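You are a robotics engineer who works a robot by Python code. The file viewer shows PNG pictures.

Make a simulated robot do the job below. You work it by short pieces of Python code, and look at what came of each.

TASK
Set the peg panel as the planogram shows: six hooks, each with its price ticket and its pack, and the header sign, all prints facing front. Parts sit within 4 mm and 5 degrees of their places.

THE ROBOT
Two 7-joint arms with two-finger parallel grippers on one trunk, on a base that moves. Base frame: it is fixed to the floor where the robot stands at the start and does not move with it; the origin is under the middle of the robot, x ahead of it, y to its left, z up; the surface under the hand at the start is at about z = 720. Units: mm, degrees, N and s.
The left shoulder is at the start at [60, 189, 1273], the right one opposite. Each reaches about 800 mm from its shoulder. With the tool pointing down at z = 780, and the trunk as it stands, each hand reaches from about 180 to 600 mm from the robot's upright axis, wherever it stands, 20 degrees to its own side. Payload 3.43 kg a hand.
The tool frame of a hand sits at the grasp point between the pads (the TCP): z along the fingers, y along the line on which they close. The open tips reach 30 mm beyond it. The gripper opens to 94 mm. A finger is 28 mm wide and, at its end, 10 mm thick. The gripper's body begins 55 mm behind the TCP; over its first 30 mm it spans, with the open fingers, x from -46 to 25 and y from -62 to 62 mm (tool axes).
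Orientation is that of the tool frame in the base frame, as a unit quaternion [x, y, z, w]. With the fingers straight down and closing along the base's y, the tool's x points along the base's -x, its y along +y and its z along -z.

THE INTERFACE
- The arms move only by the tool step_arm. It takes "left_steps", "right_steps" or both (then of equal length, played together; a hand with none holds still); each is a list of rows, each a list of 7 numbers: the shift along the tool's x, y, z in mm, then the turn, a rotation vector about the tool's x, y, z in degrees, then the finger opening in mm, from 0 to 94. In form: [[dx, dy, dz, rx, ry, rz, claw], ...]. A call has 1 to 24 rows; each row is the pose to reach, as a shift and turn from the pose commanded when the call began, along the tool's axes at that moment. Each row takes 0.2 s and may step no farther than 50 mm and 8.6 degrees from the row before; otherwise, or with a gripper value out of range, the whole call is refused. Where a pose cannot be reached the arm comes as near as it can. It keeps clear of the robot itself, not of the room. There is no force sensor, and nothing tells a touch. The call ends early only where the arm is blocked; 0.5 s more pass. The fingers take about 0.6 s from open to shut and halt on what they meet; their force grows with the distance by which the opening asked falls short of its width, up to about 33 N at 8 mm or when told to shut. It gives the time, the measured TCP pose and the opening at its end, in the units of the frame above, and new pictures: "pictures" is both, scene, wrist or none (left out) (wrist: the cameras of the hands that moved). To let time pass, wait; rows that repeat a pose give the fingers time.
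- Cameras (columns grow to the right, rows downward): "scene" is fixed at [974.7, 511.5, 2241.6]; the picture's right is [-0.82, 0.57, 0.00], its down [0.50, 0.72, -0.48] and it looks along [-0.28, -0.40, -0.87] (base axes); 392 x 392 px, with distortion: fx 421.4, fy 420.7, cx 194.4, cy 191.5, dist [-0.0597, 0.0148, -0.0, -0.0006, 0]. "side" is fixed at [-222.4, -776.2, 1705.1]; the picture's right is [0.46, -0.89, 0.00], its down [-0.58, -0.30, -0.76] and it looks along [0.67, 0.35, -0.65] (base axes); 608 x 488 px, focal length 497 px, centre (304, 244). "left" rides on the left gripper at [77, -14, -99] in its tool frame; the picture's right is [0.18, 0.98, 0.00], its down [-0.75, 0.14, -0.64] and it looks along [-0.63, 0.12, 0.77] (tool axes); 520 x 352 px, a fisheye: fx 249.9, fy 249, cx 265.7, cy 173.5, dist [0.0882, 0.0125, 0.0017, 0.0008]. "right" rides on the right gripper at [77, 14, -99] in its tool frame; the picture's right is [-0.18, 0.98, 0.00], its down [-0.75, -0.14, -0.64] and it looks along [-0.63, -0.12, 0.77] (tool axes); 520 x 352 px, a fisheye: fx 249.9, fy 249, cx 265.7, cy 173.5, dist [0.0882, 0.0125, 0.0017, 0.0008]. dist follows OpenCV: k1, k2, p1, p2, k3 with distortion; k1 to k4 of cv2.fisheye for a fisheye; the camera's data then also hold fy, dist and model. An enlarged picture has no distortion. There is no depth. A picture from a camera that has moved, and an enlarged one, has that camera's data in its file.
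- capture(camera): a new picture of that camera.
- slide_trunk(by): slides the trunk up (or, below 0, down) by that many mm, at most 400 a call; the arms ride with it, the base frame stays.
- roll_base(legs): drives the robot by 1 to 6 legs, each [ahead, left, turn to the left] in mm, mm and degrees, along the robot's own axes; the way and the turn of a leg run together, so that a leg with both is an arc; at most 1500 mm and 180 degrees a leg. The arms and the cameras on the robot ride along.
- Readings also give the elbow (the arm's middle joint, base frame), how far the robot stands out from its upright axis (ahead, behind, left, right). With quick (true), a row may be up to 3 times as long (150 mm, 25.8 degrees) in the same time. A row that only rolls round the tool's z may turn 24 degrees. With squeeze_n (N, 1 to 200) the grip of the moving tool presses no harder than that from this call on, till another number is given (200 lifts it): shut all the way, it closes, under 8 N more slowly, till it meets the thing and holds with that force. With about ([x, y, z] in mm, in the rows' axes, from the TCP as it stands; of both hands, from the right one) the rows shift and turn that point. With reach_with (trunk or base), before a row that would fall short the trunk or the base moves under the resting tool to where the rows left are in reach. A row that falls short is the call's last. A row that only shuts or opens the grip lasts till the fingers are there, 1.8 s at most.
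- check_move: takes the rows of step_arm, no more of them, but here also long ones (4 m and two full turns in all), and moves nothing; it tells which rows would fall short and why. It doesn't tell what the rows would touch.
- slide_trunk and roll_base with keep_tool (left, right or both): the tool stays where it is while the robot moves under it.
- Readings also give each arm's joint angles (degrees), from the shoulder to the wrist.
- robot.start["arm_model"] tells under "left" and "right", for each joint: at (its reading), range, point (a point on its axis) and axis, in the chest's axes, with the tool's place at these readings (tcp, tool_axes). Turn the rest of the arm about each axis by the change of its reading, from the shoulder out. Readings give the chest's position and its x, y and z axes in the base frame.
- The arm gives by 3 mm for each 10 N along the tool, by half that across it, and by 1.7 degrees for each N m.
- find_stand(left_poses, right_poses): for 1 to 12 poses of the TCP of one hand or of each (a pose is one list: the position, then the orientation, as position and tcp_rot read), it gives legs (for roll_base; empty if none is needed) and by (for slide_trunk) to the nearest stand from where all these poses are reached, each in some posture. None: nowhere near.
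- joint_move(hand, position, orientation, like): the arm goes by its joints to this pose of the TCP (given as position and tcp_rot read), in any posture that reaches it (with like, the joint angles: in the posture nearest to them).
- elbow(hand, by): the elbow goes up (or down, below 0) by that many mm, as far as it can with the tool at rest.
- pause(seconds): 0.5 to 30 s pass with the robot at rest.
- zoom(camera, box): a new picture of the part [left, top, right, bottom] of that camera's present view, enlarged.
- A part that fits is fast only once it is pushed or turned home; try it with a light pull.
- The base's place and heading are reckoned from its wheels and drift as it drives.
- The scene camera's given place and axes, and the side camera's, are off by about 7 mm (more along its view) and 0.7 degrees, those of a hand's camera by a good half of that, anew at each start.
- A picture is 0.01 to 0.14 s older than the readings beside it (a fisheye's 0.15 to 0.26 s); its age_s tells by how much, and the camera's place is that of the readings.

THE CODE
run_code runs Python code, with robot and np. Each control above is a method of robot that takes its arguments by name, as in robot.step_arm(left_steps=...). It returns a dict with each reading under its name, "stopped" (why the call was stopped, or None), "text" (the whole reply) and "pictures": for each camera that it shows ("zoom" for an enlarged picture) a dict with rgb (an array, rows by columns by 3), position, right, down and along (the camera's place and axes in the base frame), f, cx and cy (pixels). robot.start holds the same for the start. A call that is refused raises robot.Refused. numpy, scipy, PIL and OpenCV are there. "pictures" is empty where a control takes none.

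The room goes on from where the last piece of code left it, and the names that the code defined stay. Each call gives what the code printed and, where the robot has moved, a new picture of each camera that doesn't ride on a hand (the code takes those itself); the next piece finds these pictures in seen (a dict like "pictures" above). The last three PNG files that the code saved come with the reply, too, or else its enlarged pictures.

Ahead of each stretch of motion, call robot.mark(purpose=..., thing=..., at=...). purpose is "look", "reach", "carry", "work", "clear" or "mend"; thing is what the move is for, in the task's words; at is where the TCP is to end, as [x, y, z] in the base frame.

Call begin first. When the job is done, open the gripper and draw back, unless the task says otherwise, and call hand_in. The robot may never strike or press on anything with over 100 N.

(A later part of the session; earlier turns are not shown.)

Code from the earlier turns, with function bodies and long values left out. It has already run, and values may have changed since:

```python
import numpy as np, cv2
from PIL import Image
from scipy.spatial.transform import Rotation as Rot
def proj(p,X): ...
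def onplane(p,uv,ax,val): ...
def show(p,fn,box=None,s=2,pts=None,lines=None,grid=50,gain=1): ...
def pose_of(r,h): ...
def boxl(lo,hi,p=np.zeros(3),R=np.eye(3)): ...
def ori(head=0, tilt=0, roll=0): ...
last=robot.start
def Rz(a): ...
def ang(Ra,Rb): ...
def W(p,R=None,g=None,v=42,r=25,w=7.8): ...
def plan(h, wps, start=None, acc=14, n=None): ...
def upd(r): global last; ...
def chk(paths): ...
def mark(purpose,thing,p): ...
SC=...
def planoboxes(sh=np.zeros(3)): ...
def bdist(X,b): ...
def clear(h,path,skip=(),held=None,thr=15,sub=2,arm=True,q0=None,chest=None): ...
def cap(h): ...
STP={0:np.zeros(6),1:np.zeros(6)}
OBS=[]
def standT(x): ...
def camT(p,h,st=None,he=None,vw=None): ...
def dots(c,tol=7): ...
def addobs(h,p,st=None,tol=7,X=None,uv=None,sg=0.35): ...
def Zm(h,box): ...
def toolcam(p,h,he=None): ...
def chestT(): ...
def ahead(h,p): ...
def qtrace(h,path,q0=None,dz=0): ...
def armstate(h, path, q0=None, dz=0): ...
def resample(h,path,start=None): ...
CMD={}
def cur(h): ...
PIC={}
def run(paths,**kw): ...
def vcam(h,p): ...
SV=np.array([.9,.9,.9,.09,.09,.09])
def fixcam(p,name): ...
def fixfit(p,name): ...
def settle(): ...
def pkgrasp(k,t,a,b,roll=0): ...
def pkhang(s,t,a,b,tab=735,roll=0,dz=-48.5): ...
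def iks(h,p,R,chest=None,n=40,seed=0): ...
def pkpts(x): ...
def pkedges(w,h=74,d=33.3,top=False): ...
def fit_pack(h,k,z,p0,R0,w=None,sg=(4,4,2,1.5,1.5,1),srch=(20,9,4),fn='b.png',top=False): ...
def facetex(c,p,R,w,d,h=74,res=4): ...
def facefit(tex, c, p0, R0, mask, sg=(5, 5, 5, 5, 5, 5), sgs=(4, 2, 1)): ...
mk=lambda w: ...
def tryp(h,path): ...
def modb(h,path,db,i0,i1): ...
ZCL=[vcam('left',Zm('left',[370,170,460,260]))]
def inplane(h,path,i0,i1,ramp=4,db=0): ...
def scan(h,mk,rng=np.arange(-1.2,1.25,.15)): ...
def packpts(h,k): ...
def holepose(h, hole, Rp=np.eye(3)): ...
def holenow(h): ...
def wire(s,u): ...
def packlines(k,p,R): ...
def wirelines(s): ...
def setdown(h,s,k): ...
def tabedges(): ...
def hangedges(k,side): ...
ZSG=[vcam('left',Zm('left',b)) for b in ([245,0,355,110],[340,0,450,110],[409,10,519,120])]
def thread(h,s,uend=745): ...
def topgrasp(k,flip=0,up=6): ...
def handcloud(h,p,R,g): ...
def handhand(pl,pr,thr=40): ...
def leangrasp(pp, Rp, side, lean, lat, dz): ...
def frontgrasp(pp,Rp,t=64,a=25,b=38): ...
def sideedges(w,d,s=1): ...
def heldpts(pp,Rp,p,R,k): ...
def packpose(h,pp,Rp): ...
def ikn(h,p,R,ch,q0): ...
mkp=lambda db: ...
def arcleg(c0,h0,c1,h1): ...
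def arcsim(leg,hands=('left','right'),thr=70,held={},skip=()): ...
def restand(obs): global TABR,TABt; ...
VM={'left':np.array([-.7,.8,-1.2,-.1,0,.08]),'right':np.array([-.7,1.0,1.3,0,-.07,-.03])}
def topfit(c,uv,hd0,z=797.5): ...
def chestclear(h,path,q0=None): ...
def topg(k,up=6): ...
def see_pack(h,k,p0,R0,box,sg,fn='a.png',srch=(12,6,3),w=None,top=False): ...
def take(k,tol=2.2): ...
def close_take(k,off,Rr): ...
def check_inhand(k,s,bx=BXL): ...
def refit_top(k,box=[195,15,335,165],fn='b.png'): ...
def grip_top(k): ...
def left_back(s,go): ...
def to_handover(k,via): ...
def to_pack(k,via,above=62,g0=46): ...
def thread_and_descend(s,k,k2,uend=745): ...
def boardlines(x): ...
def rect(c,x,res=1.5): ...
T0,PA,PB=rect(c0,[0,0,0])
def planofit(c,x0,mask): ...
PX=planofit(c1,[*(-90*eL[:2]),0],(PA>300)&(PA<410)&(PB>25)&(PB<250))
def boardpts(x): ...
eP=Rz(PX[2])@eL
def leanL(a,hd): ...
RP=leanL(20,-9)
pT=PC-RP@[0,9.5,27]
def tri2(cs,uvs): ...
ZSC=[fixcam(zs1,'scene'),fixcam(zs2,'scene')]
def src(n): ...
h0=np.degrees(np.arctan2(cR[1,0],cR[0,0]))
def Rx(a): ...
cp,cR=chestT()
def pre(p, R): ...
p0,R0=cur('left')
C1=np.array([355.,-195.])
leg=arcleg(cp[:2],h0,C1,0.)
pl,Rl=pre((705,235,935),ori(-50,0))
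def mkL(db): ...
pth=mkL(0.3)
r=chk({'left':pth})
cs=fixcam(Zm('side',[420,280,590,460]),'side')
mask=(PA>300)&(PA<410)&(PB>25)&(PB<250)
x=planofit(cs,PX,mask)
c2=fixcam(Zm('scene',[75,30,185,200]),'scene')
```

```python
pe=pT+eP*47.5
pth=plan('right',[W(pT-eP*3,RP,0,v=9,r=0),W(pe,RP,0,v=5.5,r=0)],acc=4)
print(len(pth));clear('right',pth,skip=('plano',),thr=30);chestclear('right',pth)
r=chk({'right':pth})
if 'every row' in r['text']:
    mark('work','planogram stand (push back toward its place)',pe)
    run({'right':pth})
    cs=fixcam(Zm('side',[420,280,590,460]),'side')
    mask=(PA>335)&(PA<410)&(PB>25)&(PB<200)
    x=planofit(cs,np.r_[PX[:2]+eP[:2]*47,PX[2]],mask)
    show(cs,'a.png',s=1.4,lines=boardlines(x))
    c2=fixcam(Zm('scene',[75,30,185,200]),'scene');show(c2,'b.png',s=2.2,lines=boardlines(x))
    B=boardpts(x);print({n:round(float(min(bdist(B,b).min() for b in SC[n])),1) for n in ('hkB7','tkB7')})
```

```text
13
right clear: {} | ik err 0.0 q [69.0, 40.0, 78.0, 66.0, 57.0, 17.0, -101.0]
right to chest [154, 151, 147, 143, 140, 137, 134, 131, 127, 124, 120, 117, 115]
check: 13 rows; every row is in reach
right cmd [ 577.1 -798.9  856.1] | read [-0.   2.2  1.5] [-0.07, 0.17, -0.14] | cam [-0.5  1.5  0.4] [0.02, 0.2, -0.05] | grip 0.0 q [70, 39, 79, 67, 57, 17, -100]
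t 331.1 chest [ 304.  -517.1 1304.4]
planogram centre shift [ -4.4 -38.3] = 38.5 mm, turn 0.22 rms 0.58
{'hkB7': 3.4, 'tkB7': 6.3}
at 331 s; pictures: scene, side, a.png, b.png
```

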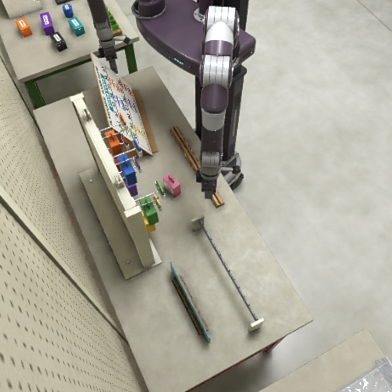

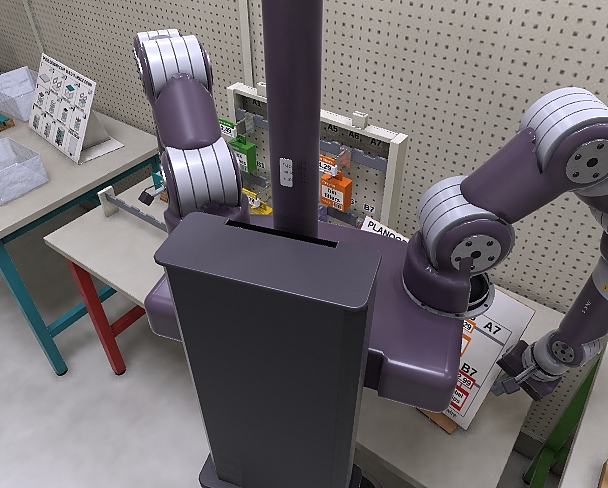

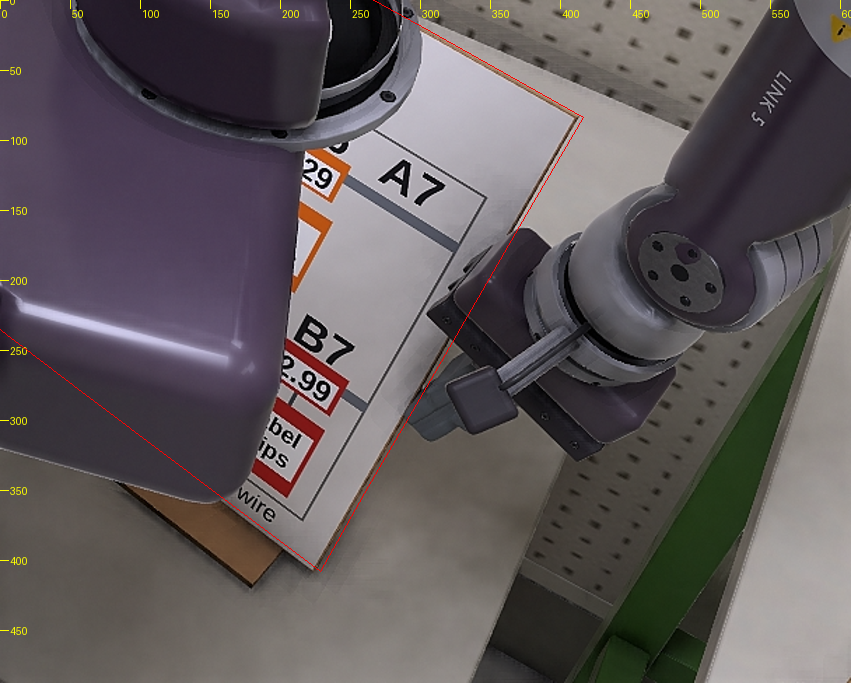

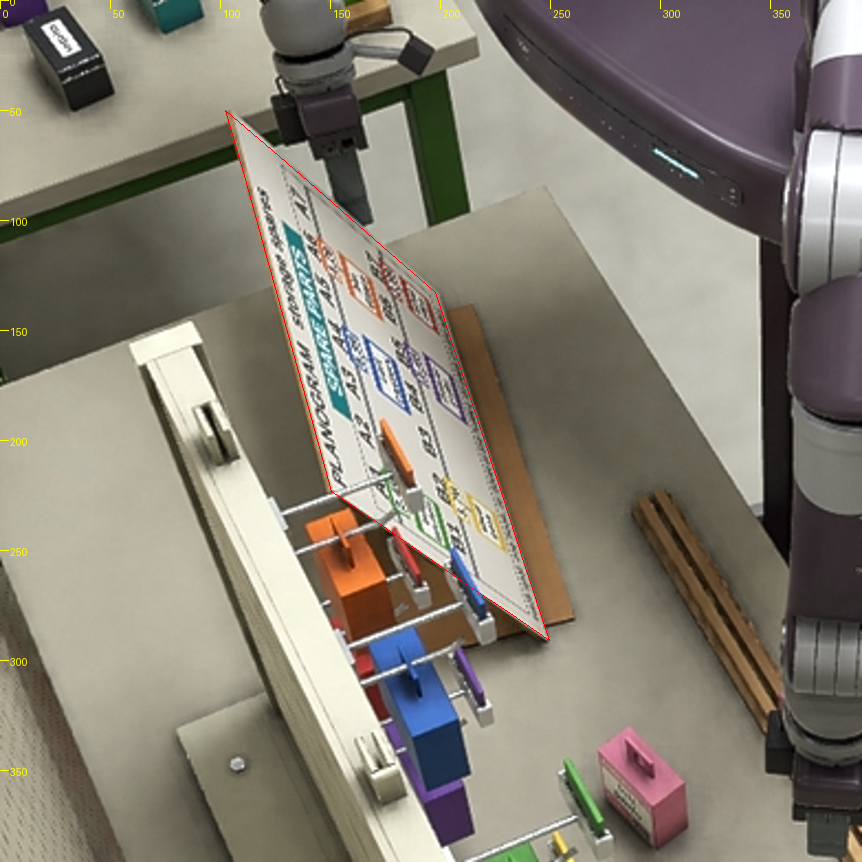

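```python
PX=x.copy();SC['plano']=planoboxes(np.array([x[0],x[1],0]))
c3=fixfit(Zm('scene',[105,115,170,180]),'scene')
ln=boardlines(x)
for n in ('hkB7','tkB7'):
    for b in SC[n][-1:]: ln=ln+boxl(-b[2],b[2],b[0],b[1])
show(c3,'a.png',s=2.4,lines=ln);show(c3,'b.png',s=2.4)
print(SC['hkB7'][-1],boardlines(x)[0])
show(cap('right'),'c.png',s=1.6)
```

```text
few dots
(array([ 695.9, -337.2,  920.5]), array([[1., 0., 0.],
       [0., 1., 0.],
       [0., 0., 1.]]), array([ 5.8, 28. , 11.5])) [[ 591.2 -352.3  731.4]
 [ 522.6 -767.7  731.4]
 [ 663.8 -791.   992.8]
 [ 732.5 -375.7  992.8]
 [ 591.2 -352.3  731.4]]
at 331 s; pictures: a.png, b.png, c.png
```

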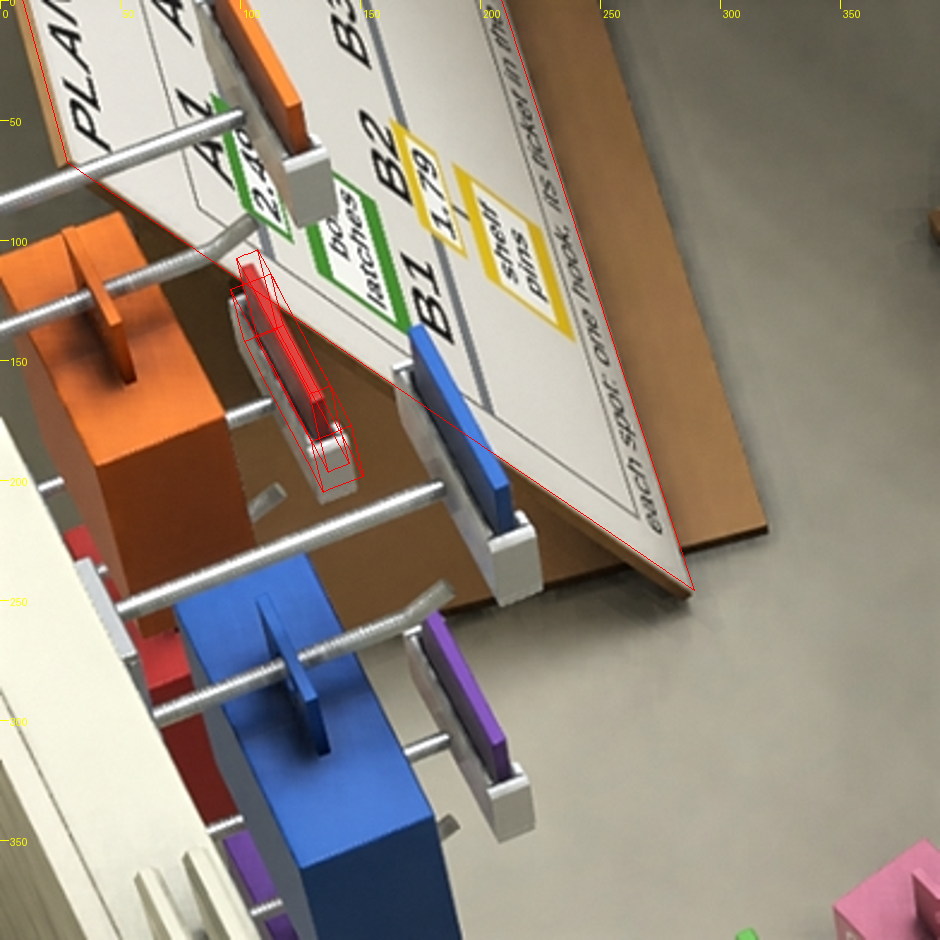

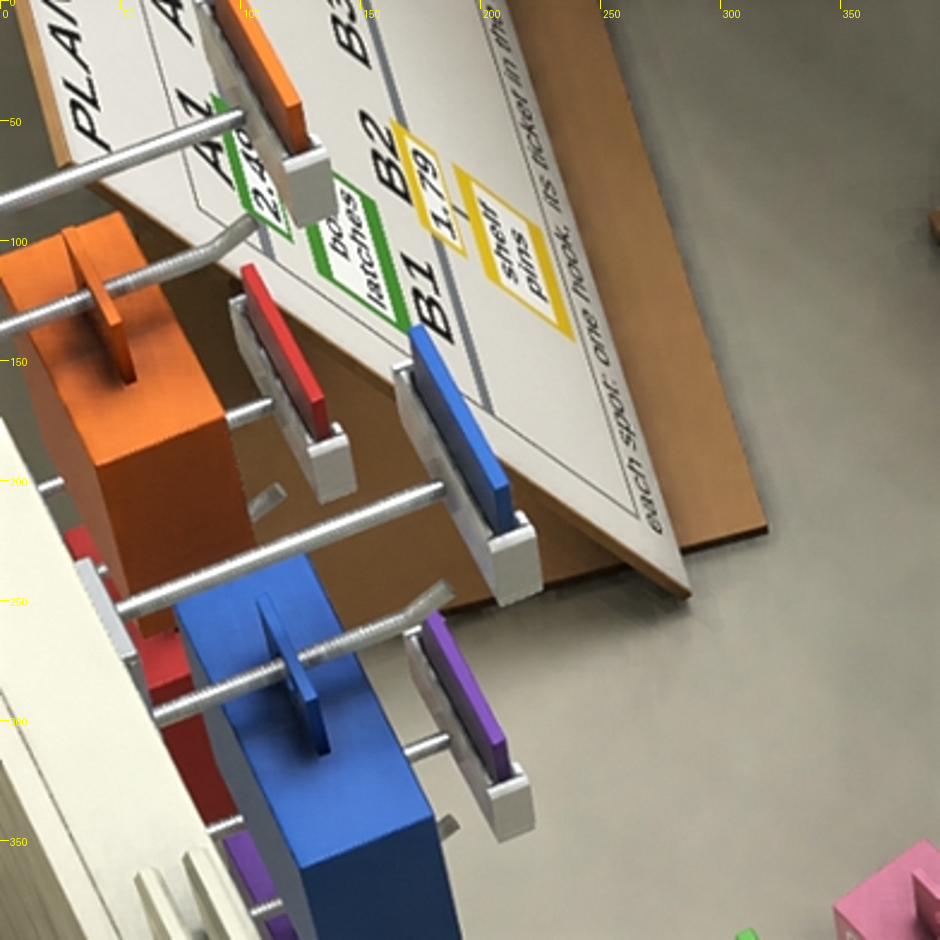

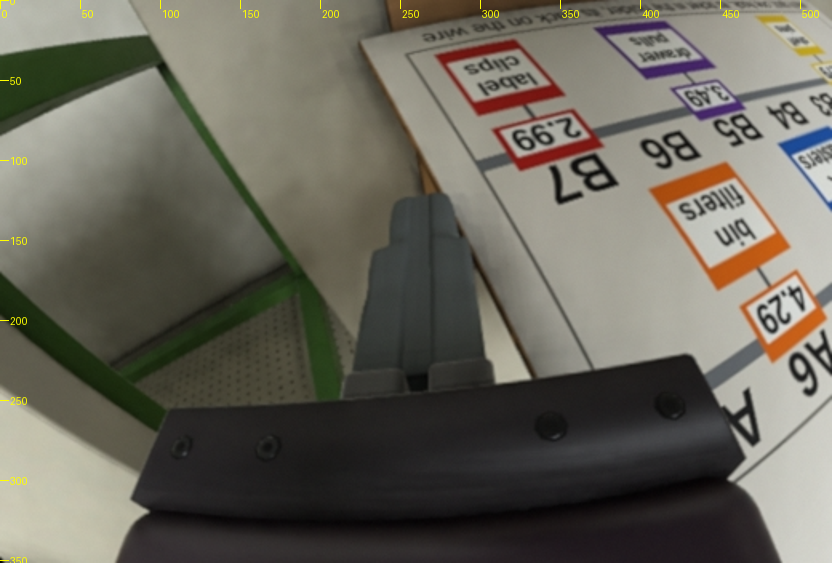

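```python
def handcam(h,p,R):
    c=toolcam(PIC[h],h);q=dict(c);q['position']=p+R@c['position']
    for k in ('right','down','along'): q[k]=R@c[k]
    return q
PIC['right']=cap('right')
cp,cR=chestT();h0=np.degrees(np.arctan2(cR[1,0],cR[0,0]))
leg=arcleg(cp[:2],h0,C1,0.);print(leg)
sideC=fixcam(cap('side'),'side');print(sideC['position'])
def leanH(a,hl,hd): return Rz(hl)@Rot.from_euler('y',-a,degrees=True).as_matrix()@Rz(-hl)@ori(hd,0)
TG=np.array([[801,-300,1203],[801,-14,1203],[801,-157,1260],[815,-300,1100],[815,-157,1100]])
q0=np.array(last['right_joint angles'])
for p,a,hl,hd in [((660,-600,1260),20,63,-27),((700,-560,1260),25,70,-5),((720,-560,1250),30,75,0),((740,-560,1250),30,80,10),((700,-520,1260),30,70,0),((720,-600,1230),35,75,5)]:
    p=np.array(p,float);R=leanH(a,hl,hd);c=handcam('right',p,R);d=TG[0]-c['position']
    print(p,a,hl,hd,np.round(proj(c,TG)).astype(int).tolist(),'dist',int(np.linalg.norm(d)),'head',int(np.degrees(np.arctan2(d[1],d[0]))),'elev',int(np.degrees(np.arcsin(d[2]/np.linalg.norm(d)))))
    pp,Rp=pre(p-[0,0,113],R);print('    now',pp,ikn('right',p,R,(*C1,0,1418),q0),'turn',round(ang(Rp,RP)))
```

```text
[100.3, 311.7, -17.703496481123363]
[-112.1 -801.2 1710.1]
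[ 660. -600. 1260.] 20 63 -27 [[509, 43], [588, -47], [600, -2], [442, 35], [491, -9]] dist 386 head 52 elev -22
    now [ 717.7 -810.2 1147. ] ([52, 16, 27, 104, 26, 44, -46], 0.0, 'reach', 353, 'j5', [213, -390, 190], 'wr', [273, -467, 35]) turn 0
[ 700. -560. 1260.] 25 70 -5 [[448, 103], [531, 51], [533, 88], [389, 81], [443, 56]] dist 361 head 55 elev -22
    now [ 743.7 -759.9 1147. ] ([45, 14, 35, 96, 30, 50, -63], 0.0, 'reach', 364, 'j5', [242, -373, 179], 'wr', [315, -446, 28]) turn 22
[ 720. -560. 1250.] 30 75 0 [[434, 102], [506, 58], [511, 91], [373, 81], [423, 60]] dist 357 head 59 elev -20
    now [ 762.7 -753.8 1137. ] ([45, 35, 9, 106, 33, 52, -70], 0.0, 'reach', 392, 'j5', [271, -398, 167], 'wr', [338, -464, 10]) turn 28
[ 740. -560. 1250.] 30 80 10 [[424, 117], [491, 89], [496, 118], [365, 92], [414, 80]] dist 357 head 64 elev -19
    now [ 781.8 -747.7 1137. ] ([42, 42, -5, 111, 33, 50, -77], 11.9, 'reach', 401, 'j5', [287, -391, 167], 'wr', [359, -454, 10]) turn 37
[ 700. -520. 1260.] 30 70 0 [[407, 118], [494, 66], [493, 104], [350, 91], [406, 67]] dist 340 head 52 elev -22
    now [ 731.5 -721.8 1147. ] ([43, 9, 42, 97, 36, 51, -71], 0.0, 'reach', 342, 'j5', [238, -355, 175], 'wr', [310, -421, 20]) turn 28
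[ 720. -600. 1230.] 35 75 5 [[437, 104], [491, 67], [499, 97], [377, 82], [419, 65]] dist 394 head 63 elev -13
    now [ 774.9 -791.9 1117. ] ([49, 49, -12, 117, 39, 44, -84], 34.9, 'reach', 390, 'j5', [264, -422, 149], 'wr', [317, -481, -17]) turn 34
at 331 s; pictures: none, as the robot has not moved
```

```python
pR3,RR3=np.array([695,-530,1250.]),leanH(27,68,2)
c=handcam('right',pR3,RR3);print(np.round(proj(c,TG)).astype(int).tolist(),ikn('right',pR3,RR3,(*C1,0,1418),q0))
pr,Rr=pre(pR3-[0,0,113],RR3);print(pr)
p0,R0=cur('right')
def mid(Ra,Rb,t): return Ra@Rot.from_rotvec(t*Rot.from_matrix(Ra.T@Rb).as_rotvec()).as_matrix()
wps=[W(p0-eP*32+[0,0,8],R0,0,v=20,r=18),W((625,-845,1045),mid(R0,Rr,.5),0,v=42,r=70),W(pr,Rr,0,v=42)]
pth=plan('right',wps);print(len(pth))
clear('right',pth[1:],thr=45);chestclear('right',pth)
qtrace('right',pth[::3]+pth[-1:])
r=chk({'right':pth})
```

```text
[[423, 131], [510, 83], [508, 123], [367, 100], [424, 79]] ([43, 8, 43, 97, 35, 47, -73], 0.0, 'reach', 339, 'j5', [236, -356, 172], 'wr', [305, -421, 15])
[ 729.8 -732.8 1137. ]
13
right clear: {('body', 'plano'): (30.0, 0), ('fing', 'plano'): (27.5, 0)} | ik err 0.0 q [43.0, 8.0, 43.0, 97.0, 35.0, 47.0, -73.0]
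right to chest [121, 133, 143, 147, 147, 156, 162, 166, 170, 179, 192, 202, 206]
   0 [ 576. -807.  858.] [ 71.  40.  76.  67.  55.  18. -99.] 0.0
   1 [ 588. -835.  917.] [ 73.  34.  64.  81.  43.  22. -93.] 0.0
   2 [ 626. -835. 1030.] [ 68.  19.  52.  96.  32.  34. -84.] 0.0
   3 [ 692. -773. 1104.] [ 52.  10.  46.  99.  34.  43. -78.] 0.0
   4 [ 730. -733. 1137.] [ 43.   9.  42.  98.  35.  47. -73.] 0.0
   5 [ 730. -733. 1137.] [ 43.   9.  42.  98.  35.  47. -73.] 0.0
check: 13 rows; every row is in reach
at 331 s; pictures: scene, side
```

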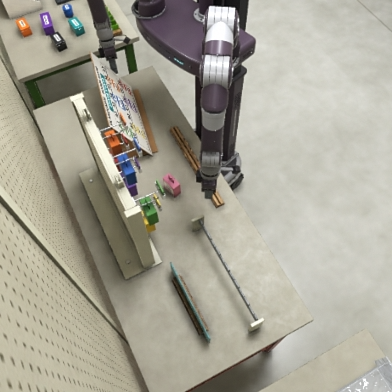

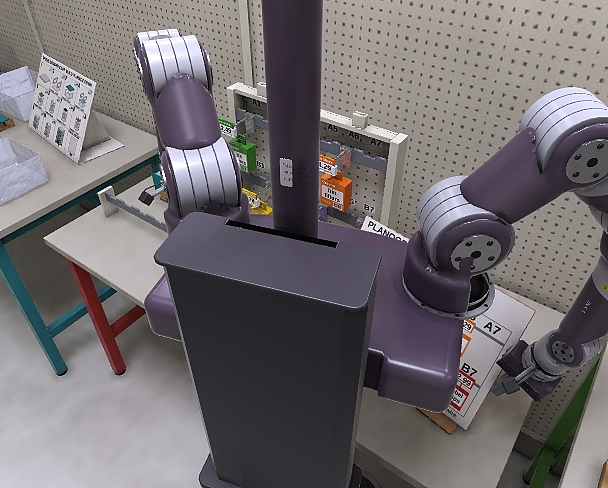

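```python
mark('clear','planogram stand',pr)
run({'right':pth})
cs=fixcam(Zm('side',[420,280,590,460]),'side')
mask=(PA>335)&(PA<410)&(PB>25)&(PB<250)
x=planofit(cs,PX,mask);PX=x.copy();SC['plano']=planoboxes(np.array([x[0],x[1],0]))
cp,cR=chestT();h0=np.degrees(np.arctan2(cR[1,0],cR[0,0]))
leg=arcleg(cp[:2],h0,C1,0.);print(leg);arcsim(leg,thr=100)
show(cap('right'),'a.png',s=1.6);show(cap('left'),'b.png',s=1.6)
```

```text
right cmd [ 729.8 -732.8 1137. ] | read [2.2 3.2 1. ] [0.14, 0.27, 0.04] | cam [2.6 3.6 1.5] [0.07, 0.28, 0.07] | grip 0.0 q [43, 7, 44, 97, 35, 48, -72]
t 334.3 chest [ 304.9 -516.  1305.2]
planogram centre shift [ -4.3 -38.2] = 38.4 mm, turn 0.15 rms 0.47
[99.3, 310.7, -17.703579436982753]
left clear: {('fing', 'rack'): (89.0, 1), ('wrist', 'hkA1'): (78.2, 6.5), ('wrist', 'tkA1'): (82.7, 6), ('body', 'hkA1'): (96.9, 5.5), ('body', 'pk_green'): (97.0, 7), ('fing', 'sign'): (98.1, 12)} | ik err 0 q [39.0, 42.0, 48.0, 73.0, 1.0, 17.0, -90.0]
  ends [704. 234. 935.]
right clear: {} | ik err 0 q [43.0, 7.0, 44.0, 97.0, 35.0, 48.0, -72.0]
  ends [ 694. -531. 1137.]
at 334 s; pictures: scene, side, a.png, b.png
```

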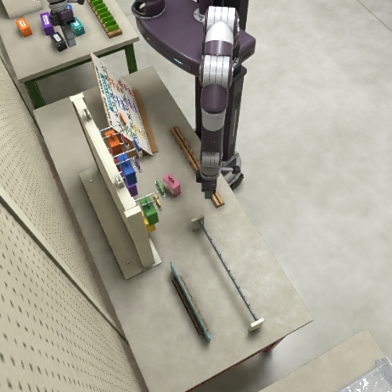

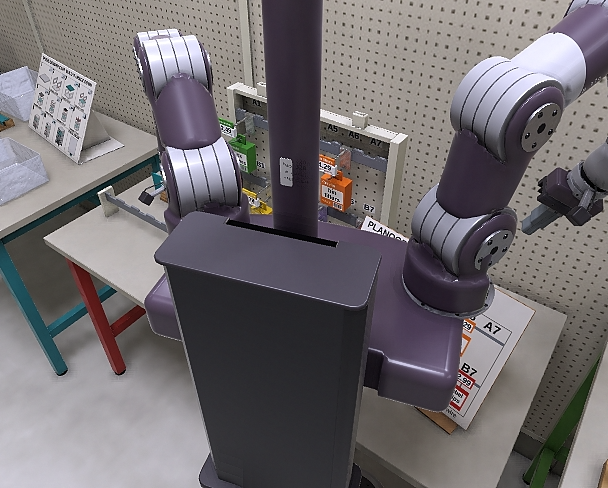

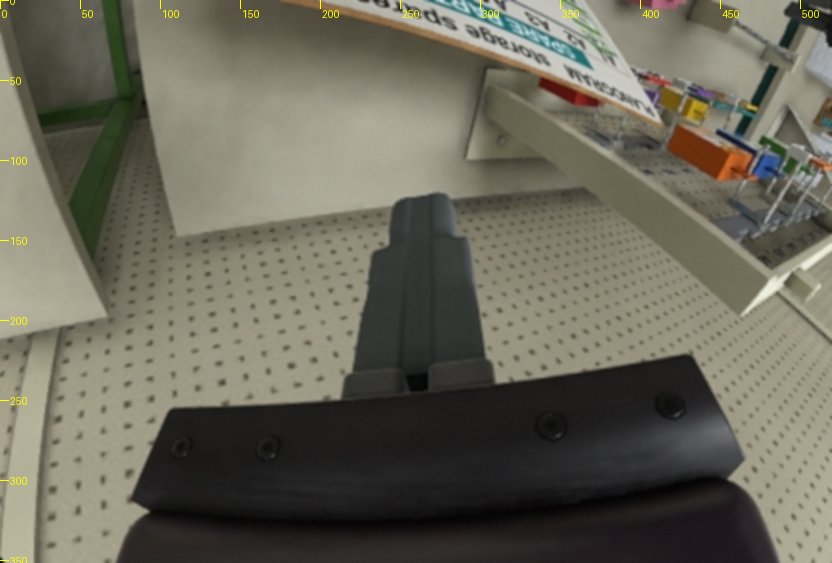

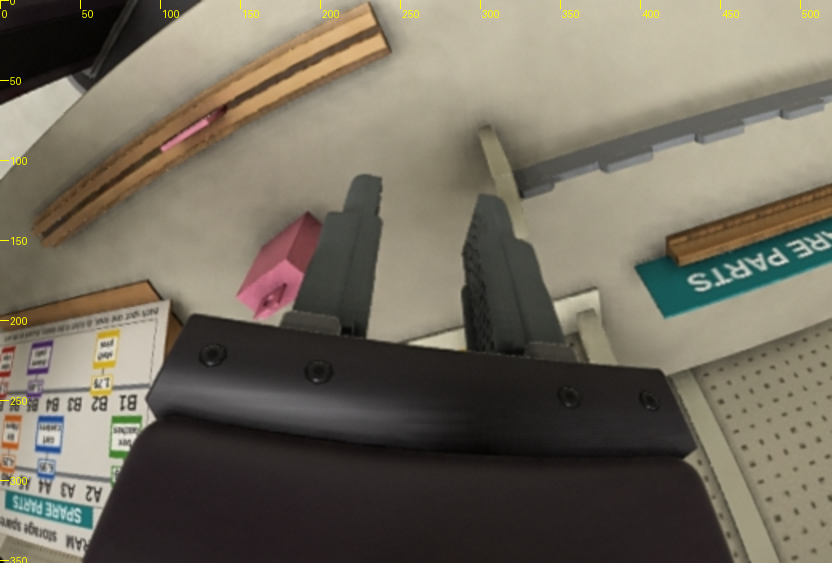

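```python
ZR2=[Zm('right',b) for b in ([470,140,520,200],[430,90,520,170],[350,20,450,110])]
ZL2=[Zm('left',b) for b in ([380,120,470,210],)]
show(ZR2[0],'a.png',s=1.5);show(ZR2[1],'b.png',s=1.5);show(ZR2[2],'c.png',s=1.5)
mark('reach','header sign',np.array([705,235,935.]))
r=upd(robot.roll_base(legs=[leg]));print(r['stopped'],r['text'])
STAND=3;STP[3]=STP[2].copy();TABR,TABt=standT(STP[3])
for h in ('left','right'): CMD[h]=pose_of(last,h)
print(chestT(),cur('left'),cur('right'))
```

```text
None t: 337.0
left_position: [732.8, 140.1, 931.4]
left_tcp_rot: [0.486, 0.874, -0.002, 0.002]
left_grip_width: 34.7
left_joint angles: [39.3, 41.9, 47.9, 72.9, 0.8, 17.2, -90.3]
left_elbow: [633.2, 82.7, 1384.7]
right_position: [615.8, -610.9, 1138.7]
right_tcp_rot: [0.05, 0.971, 0.208, 0.104]
right_grip_width: 0.0
right_joint angles: [43.0, 7.0, 44.3, 96.5, 34.6, 48.2, -72.1]
right_elbow: [458.6, -554.6, 1532.5]
trunk travel left (down, up): [-874.0, 116.0]
robot x, y, heading: [317.5, -233.0, -7.9]
stands out: [408.0, 263.0, 503.0, 474.0]
chest position: [322.7, -234.8, 1301.5]
chest axes: [[0.9903, -0.1391, -0.0017], [0.1391, 0.9903, -0.001], [0.0018, 0.0008, 1.0]]
(array([ 354.5, -194.1, 1304.5]), array([[ 1., -0.,  0.],
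       [ 0.,  1., -0.],
       [-0.,  0.,  1.]])) (array([706.3, 236. , 934.3]), array([[-0.6,  0.8, -0. ],
       [ 0.8,  0.6, -0. ],
       [-0. , -0. , -1. ]])) (array([ 697.5, -524.5, 1140. ]), array([[-1. , -0.1,  0.2],
       [ 0. ,  0.9,  0.4],
       [-0.2,  0.4, -0.9]]))
at 337 s; pictures: scene, side, a.png, b.png, c.png
```

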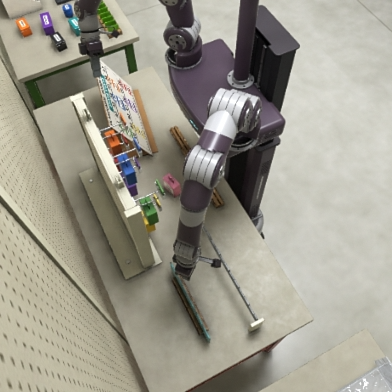

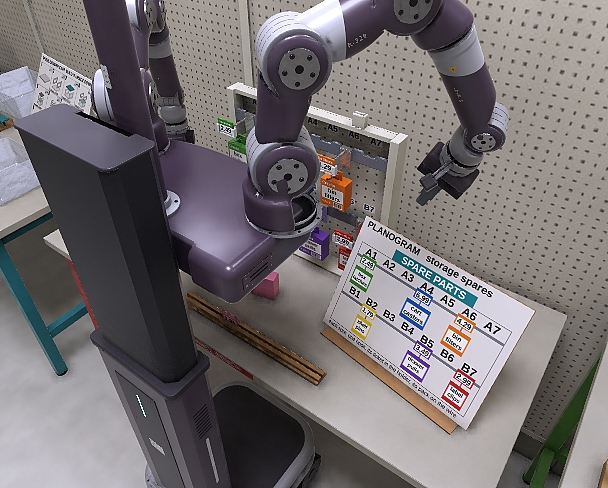

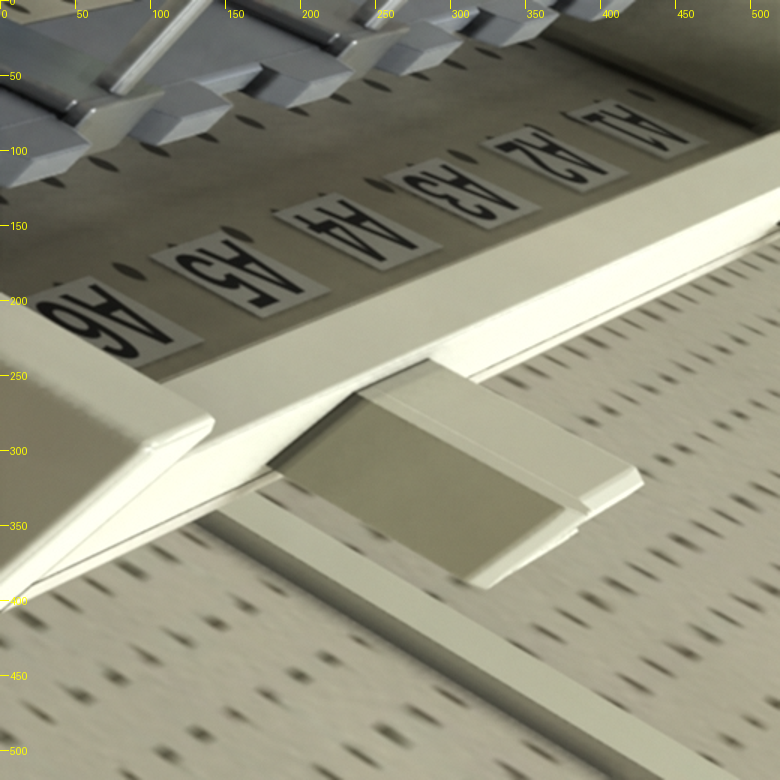

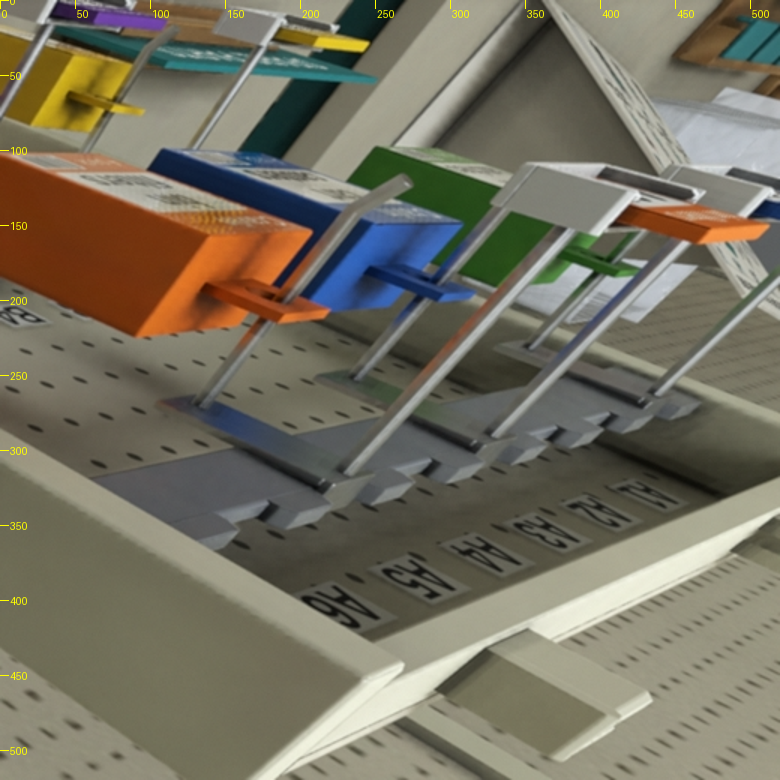

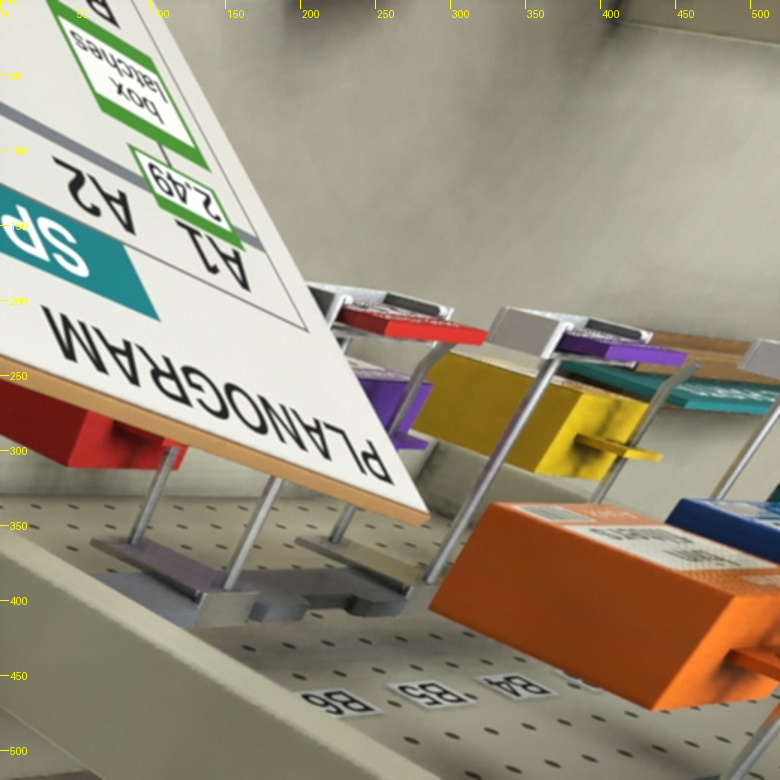

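```python
settle()
PIC['right']=cap('right');PIC['left']=cap('left')
cr=camT(PIC['right'],'right');cl=camT(PIC['left'],'left')
ln=[]
for n in ('panel','clips','sign','signstand'):
    for b in SC[n]: ln+=boxl(-b[2],b[2],b[0],b[1])
show(cr,'a.png',s=1.7,lines=ln);show(cl,'b.png',s=1.7,lines=ln)
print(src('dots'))
cs=fixcam(Zm('side',[310,190,390,270]),'side');show(cs,'c.png',s=1.4,lines=boardlines(PX))
```

```text
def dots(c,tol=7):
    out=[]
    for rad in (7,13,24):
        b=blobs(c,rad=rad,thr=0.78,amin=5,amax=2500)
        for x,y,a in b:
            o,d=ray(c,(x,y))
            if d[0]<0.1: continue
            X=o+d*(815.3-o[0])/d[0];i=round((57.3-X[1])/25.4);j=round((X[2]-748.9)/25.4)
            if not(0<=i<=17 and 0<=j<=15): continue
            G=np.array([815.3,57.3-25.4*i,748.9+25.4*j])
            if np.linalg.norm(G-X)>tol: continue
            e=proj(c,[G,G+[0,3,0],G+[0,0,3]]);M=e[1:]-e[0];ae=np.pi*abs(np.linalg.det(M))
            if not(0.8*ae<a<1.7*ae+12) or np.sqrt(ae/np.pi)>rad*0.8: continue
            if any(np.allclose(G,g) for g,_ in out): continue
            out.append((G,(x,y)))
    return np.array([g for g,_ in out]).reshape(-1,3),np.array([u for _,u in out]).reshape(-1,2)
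at 337 s; pictures: scene, side, a.png, b.png, c.png
```

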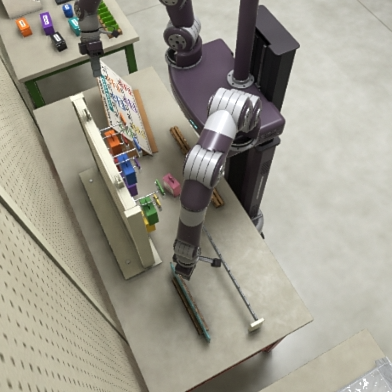

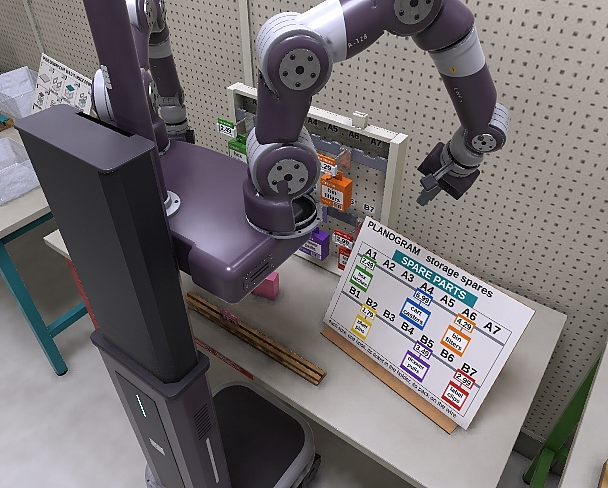

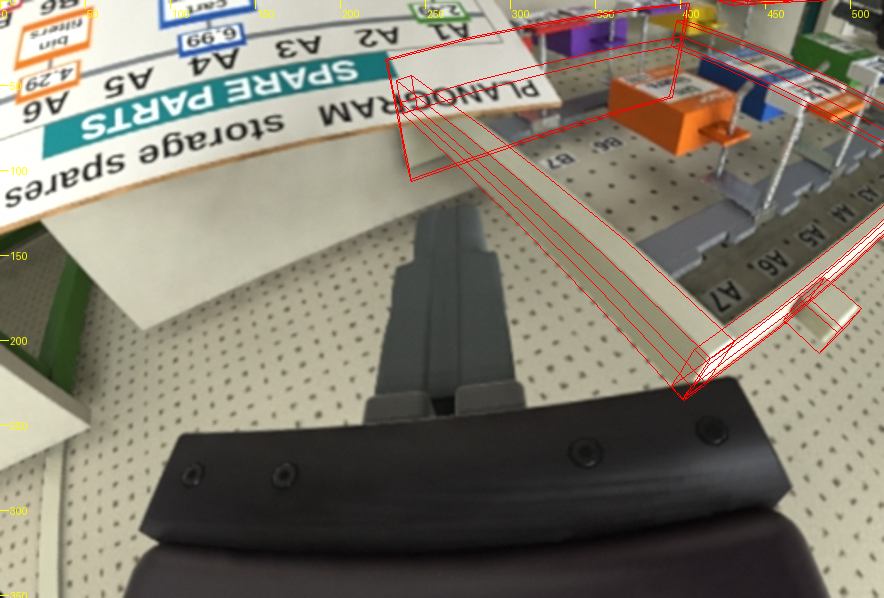

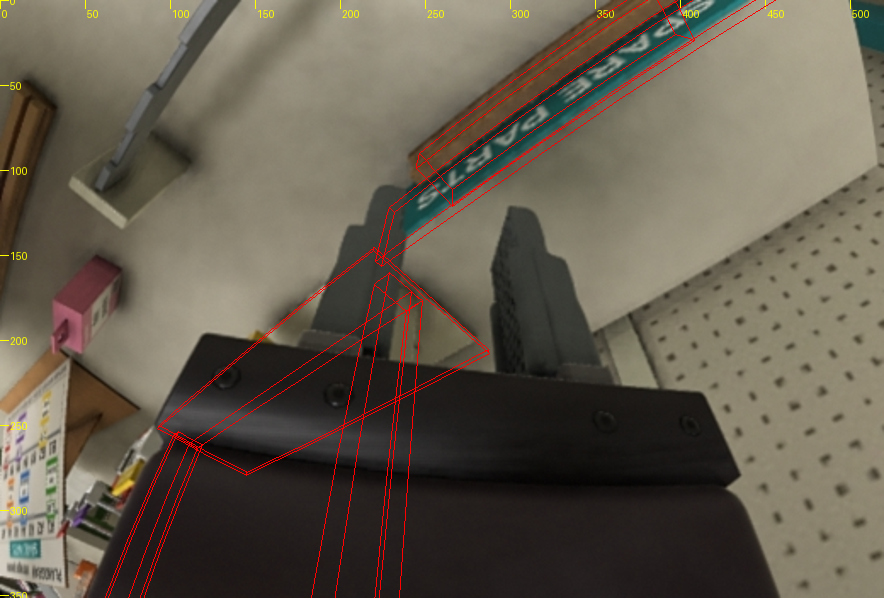

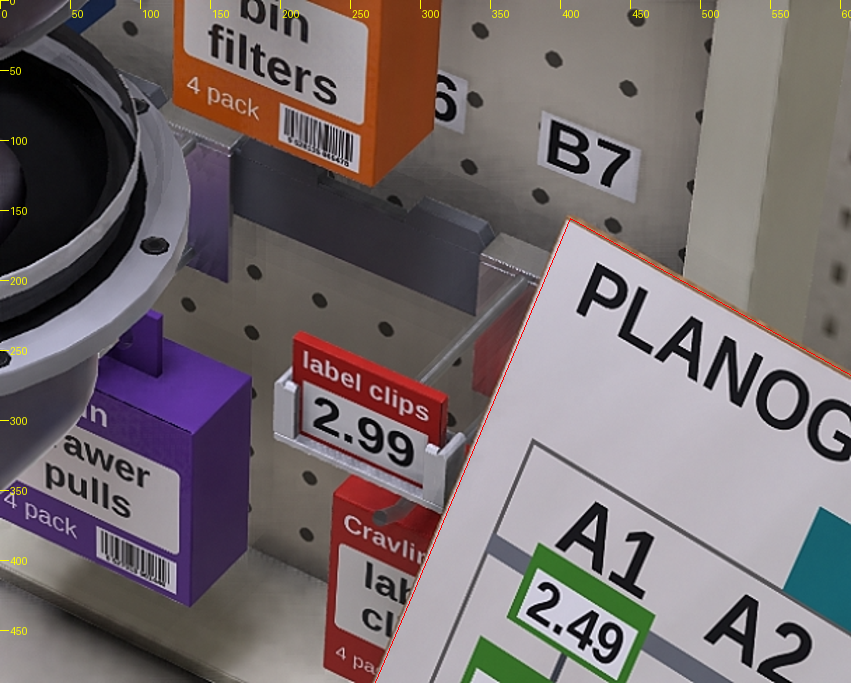

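```python
n0=len(OBS)
ZR3=[Zm('right',b) for b in ([320,60,400,140],[370,70,450,150],[430,70,510,150])]
print([addobs('right',p,tol=9) for p in ZR3])
restand(OBS[n0:])
for i,p in enumerate(ZR3[:2]):
    c=vcam('right',p);X,uv=dots(c,5);print(len(X),np.round(np.median(np.linalg.norm(proj(c,X)-uv,axis=1)),2) if len(X) else '')
    G=np.array([[815.3,57.3-25.4*i_,748.9+25.4*j] for i_ in range(18) for j in range(16)])
    show(c,'ab'[i]+'.png',s=1.5,pts=G)
```

```text
[25, 23, 24]
stand [-0.56, 9.08, -1.97, -0.12, -0.16, 0.43] views [-0.69, 0.99, 3.3, -0.02, -0.03, -0.03]
25 0.27
23 0.11
at 337 s; pictures: a.png, b.png
```

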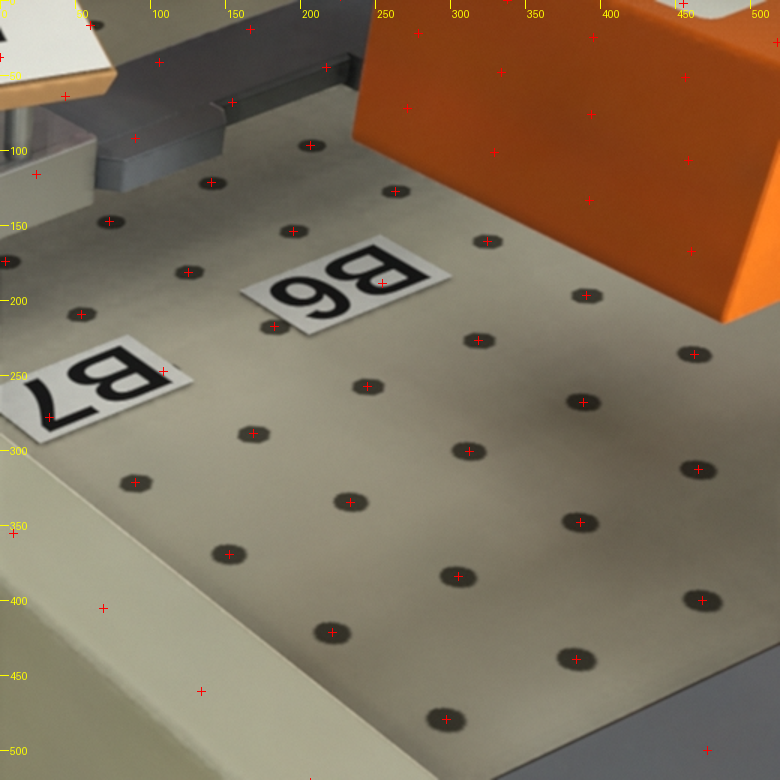

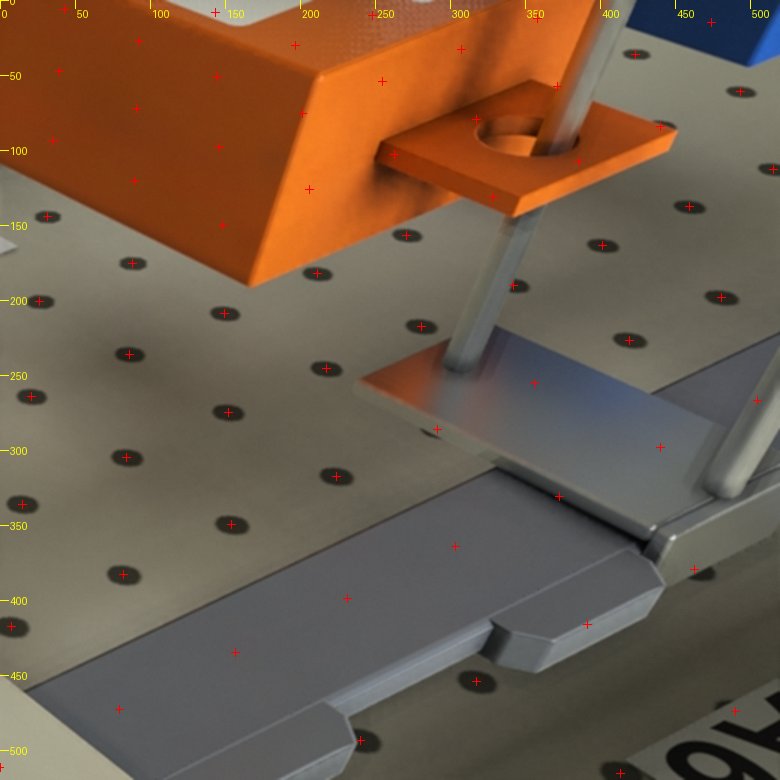

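```python
print(STP[2],STP[3],cur('left')[0],cur('right')[0])
ZS3=[Zm('left',b) for b in ([225,85,305,165],[380,0,460,60],[290,20,400,110])]
SGN=boxl((738,141,731.6),(742,441,806.5))
vw=VM['left']
for i in range(2): show(camT(ZS3[i],'left',vw=vw),'ab'[i]+'.png',s=1.5,lines=SGN)
ZS3s=fixcam(Zm('scene',[155,255,240,345]),'scene');show(ZS3s,'c.png',s=2.2,lines=SGN)
print(VM,SV,len(ZSG),[type(z) for z in ZSG],len(ZCL),len(ZSC))
```

```text
[-1.   6.  -2.  -0.1 -0.2 -0. ] [-0.6  9.1 -2.  -0.1 -0.2  0.4] [709.2 233.2 934.3] [ 694.  -527.1 1140. ]
{'left': array([-0.7,  0.8, -1.2, -0.1,  0. ,  0.1]), 'right': array([-0.7,  1. ,  1.3,  0. , -0.1, -0. ])} [0.9 0.9 0.9 0.1 0.1 0.1] 3 [<class 'dict'>, <class 'dict'>, <class 'dict'>] 2 2
at 337 s; pictures: a.png, b.png, c.png
```

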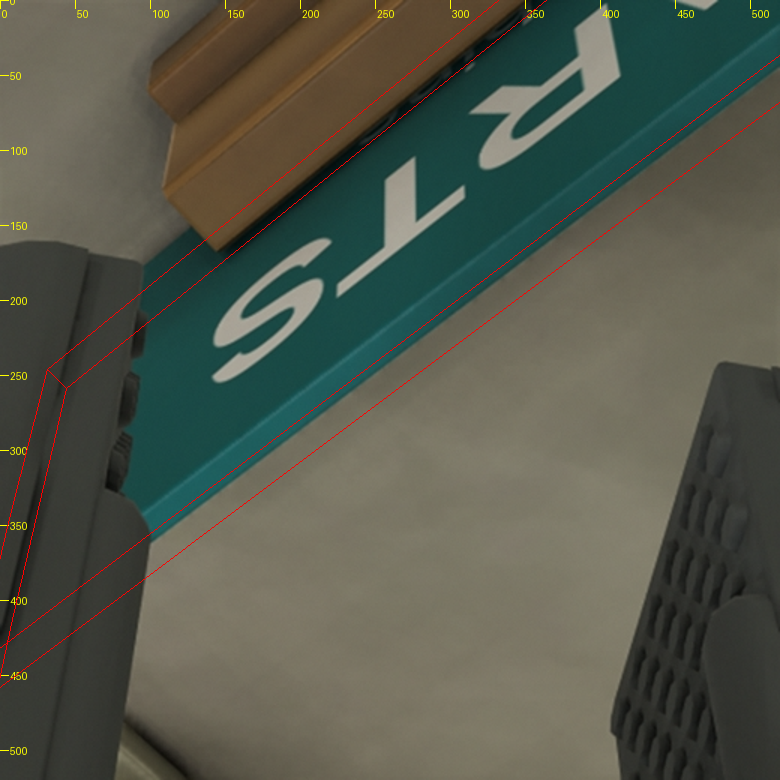

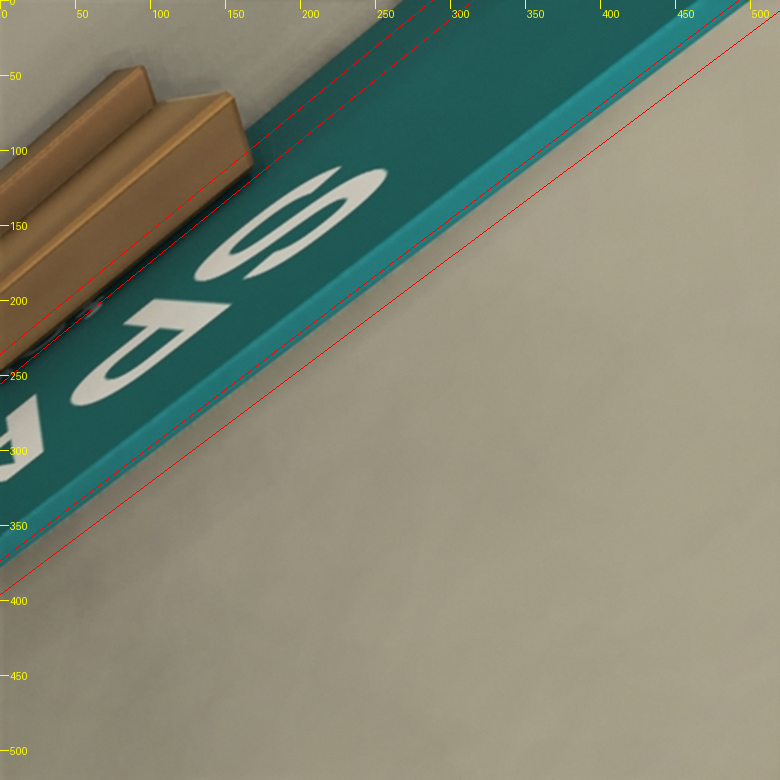

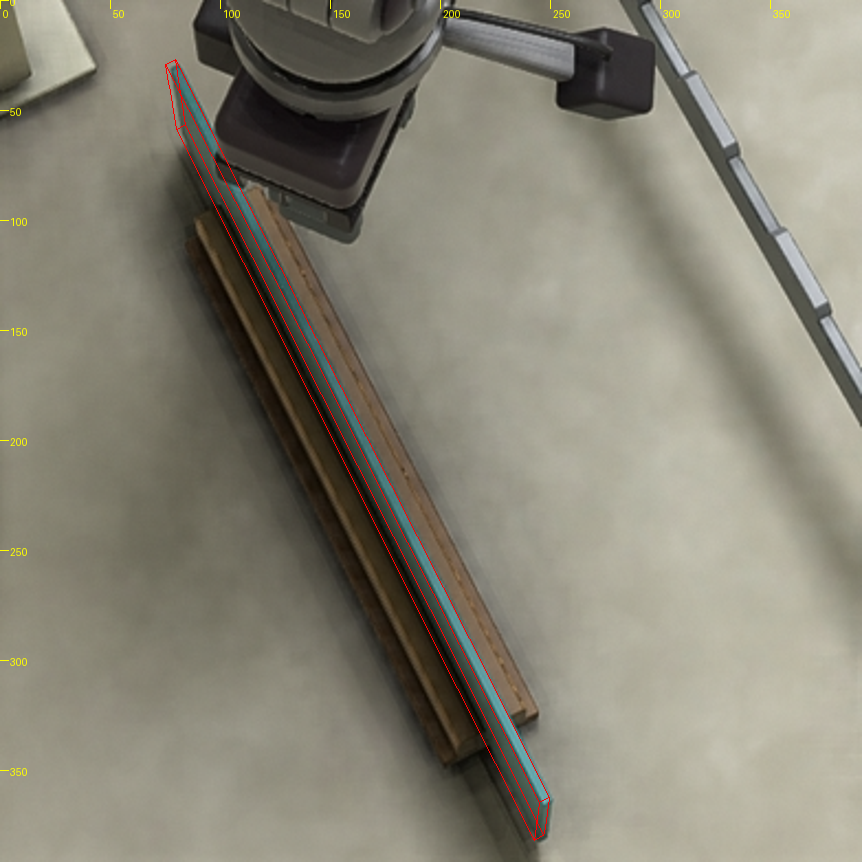

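```python
cA,cB=[camT(ZS3[i],'left',vw=vw) for i in range(2)]
def P2(c,xy,ax,val,s=1.5): return onplane(c,((xy[0]+.5)/s-.5,(xy[1]+.5)/s-.5),ax,val)
for c,pts in ((cA,[(143,517),(150,542),(778,42),(778,68)]),(cB,[(1,537),(1,566),(700,1),(750,1)])):
    print([np.round(P2(c,p,2,806.5),1).tolist() for p in pts])
# text extents via rectified front face
def rectface(c,u,v0,v1,z0,z1,k=4):
    vv,zz=np.meshgrid(np.arange(v1,v0,-1/k),np.arange(z1,z0,-1/k));X=np.c_[np.full(vv.size,u),vv.ravel(),zz.ravel()];uv=proj(c,X).astype(np.float32)
    return cv2.remap(c['rgb'],uv[:,0].reshape(vv.shape),uv[:,1].reshape(vv.shape),cv2.INTER_LINEAR)
I=np.maximum.reduce([rectface(c,735.2,130,450,725,812,3) for c in (cA,cB,camT(ZS3[2],'left',vw=vw))])
c0=camT(ZL2[0],'left',STP[2],vw=vw);I2=rectface(c0,738,130,450,725,812,3)
rows=[I,I2]
for z in ZSG:
    print(z.keys(),z['position'])
    rows.append(rectface(z,738,130,450,725,812,3))
Image.fromarray(np.vstack(rows)).save('a.png')
m=(I.min(2)>120)&(np.arange(I.shape[0])[:,None]>3*(812-795))&(np.arange(I.shape[0])[:,None]<3*(812-762));cols=np.where(m.any(0))[0];print([round(450-c_/3,1) for c_ in (cols[0],cols[-1])],[round(450-cols[i]/3,1) for i in range(len(cols)-1) if cols[i+1]-cols[i]>8])
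```

```text
[[735.9, 171.4, 806.5], [738.8, 169.7, 806.5], [736.7, 257.7, 806.5], [738.9, 256.3, 806.5]]
[[735.4, 340.0, 806.5], [738.7, 338.6, 806.5], [735.3, 421.0, 806.5], [738.9, 425.4, 806.5]]
dict_keys(['position', 'right', 'down', 'along', 'f', 'cx', 'cy', 'age_s', 'rgb']) [502.7 212.  914.4]
dict_keys(['position', 'right', 'down', 'along', 'f', 'cx', 'cy', 'age_s', 'rgb']) [502.7 212.  914.4]
dict_keys(['position', 'right', 'down', 'along', 'f', 'cx', 'cy', 'age_s', 'rgb']) [502.7 212.  914.4]
[np.float64(400.3), np.float64(180.3)] [np.float64(381.7), np.float64(339.7), np.float64(316.7), np.float64(295.3), np.float64(244.7)]
at 337 s; pictures: a.png
```

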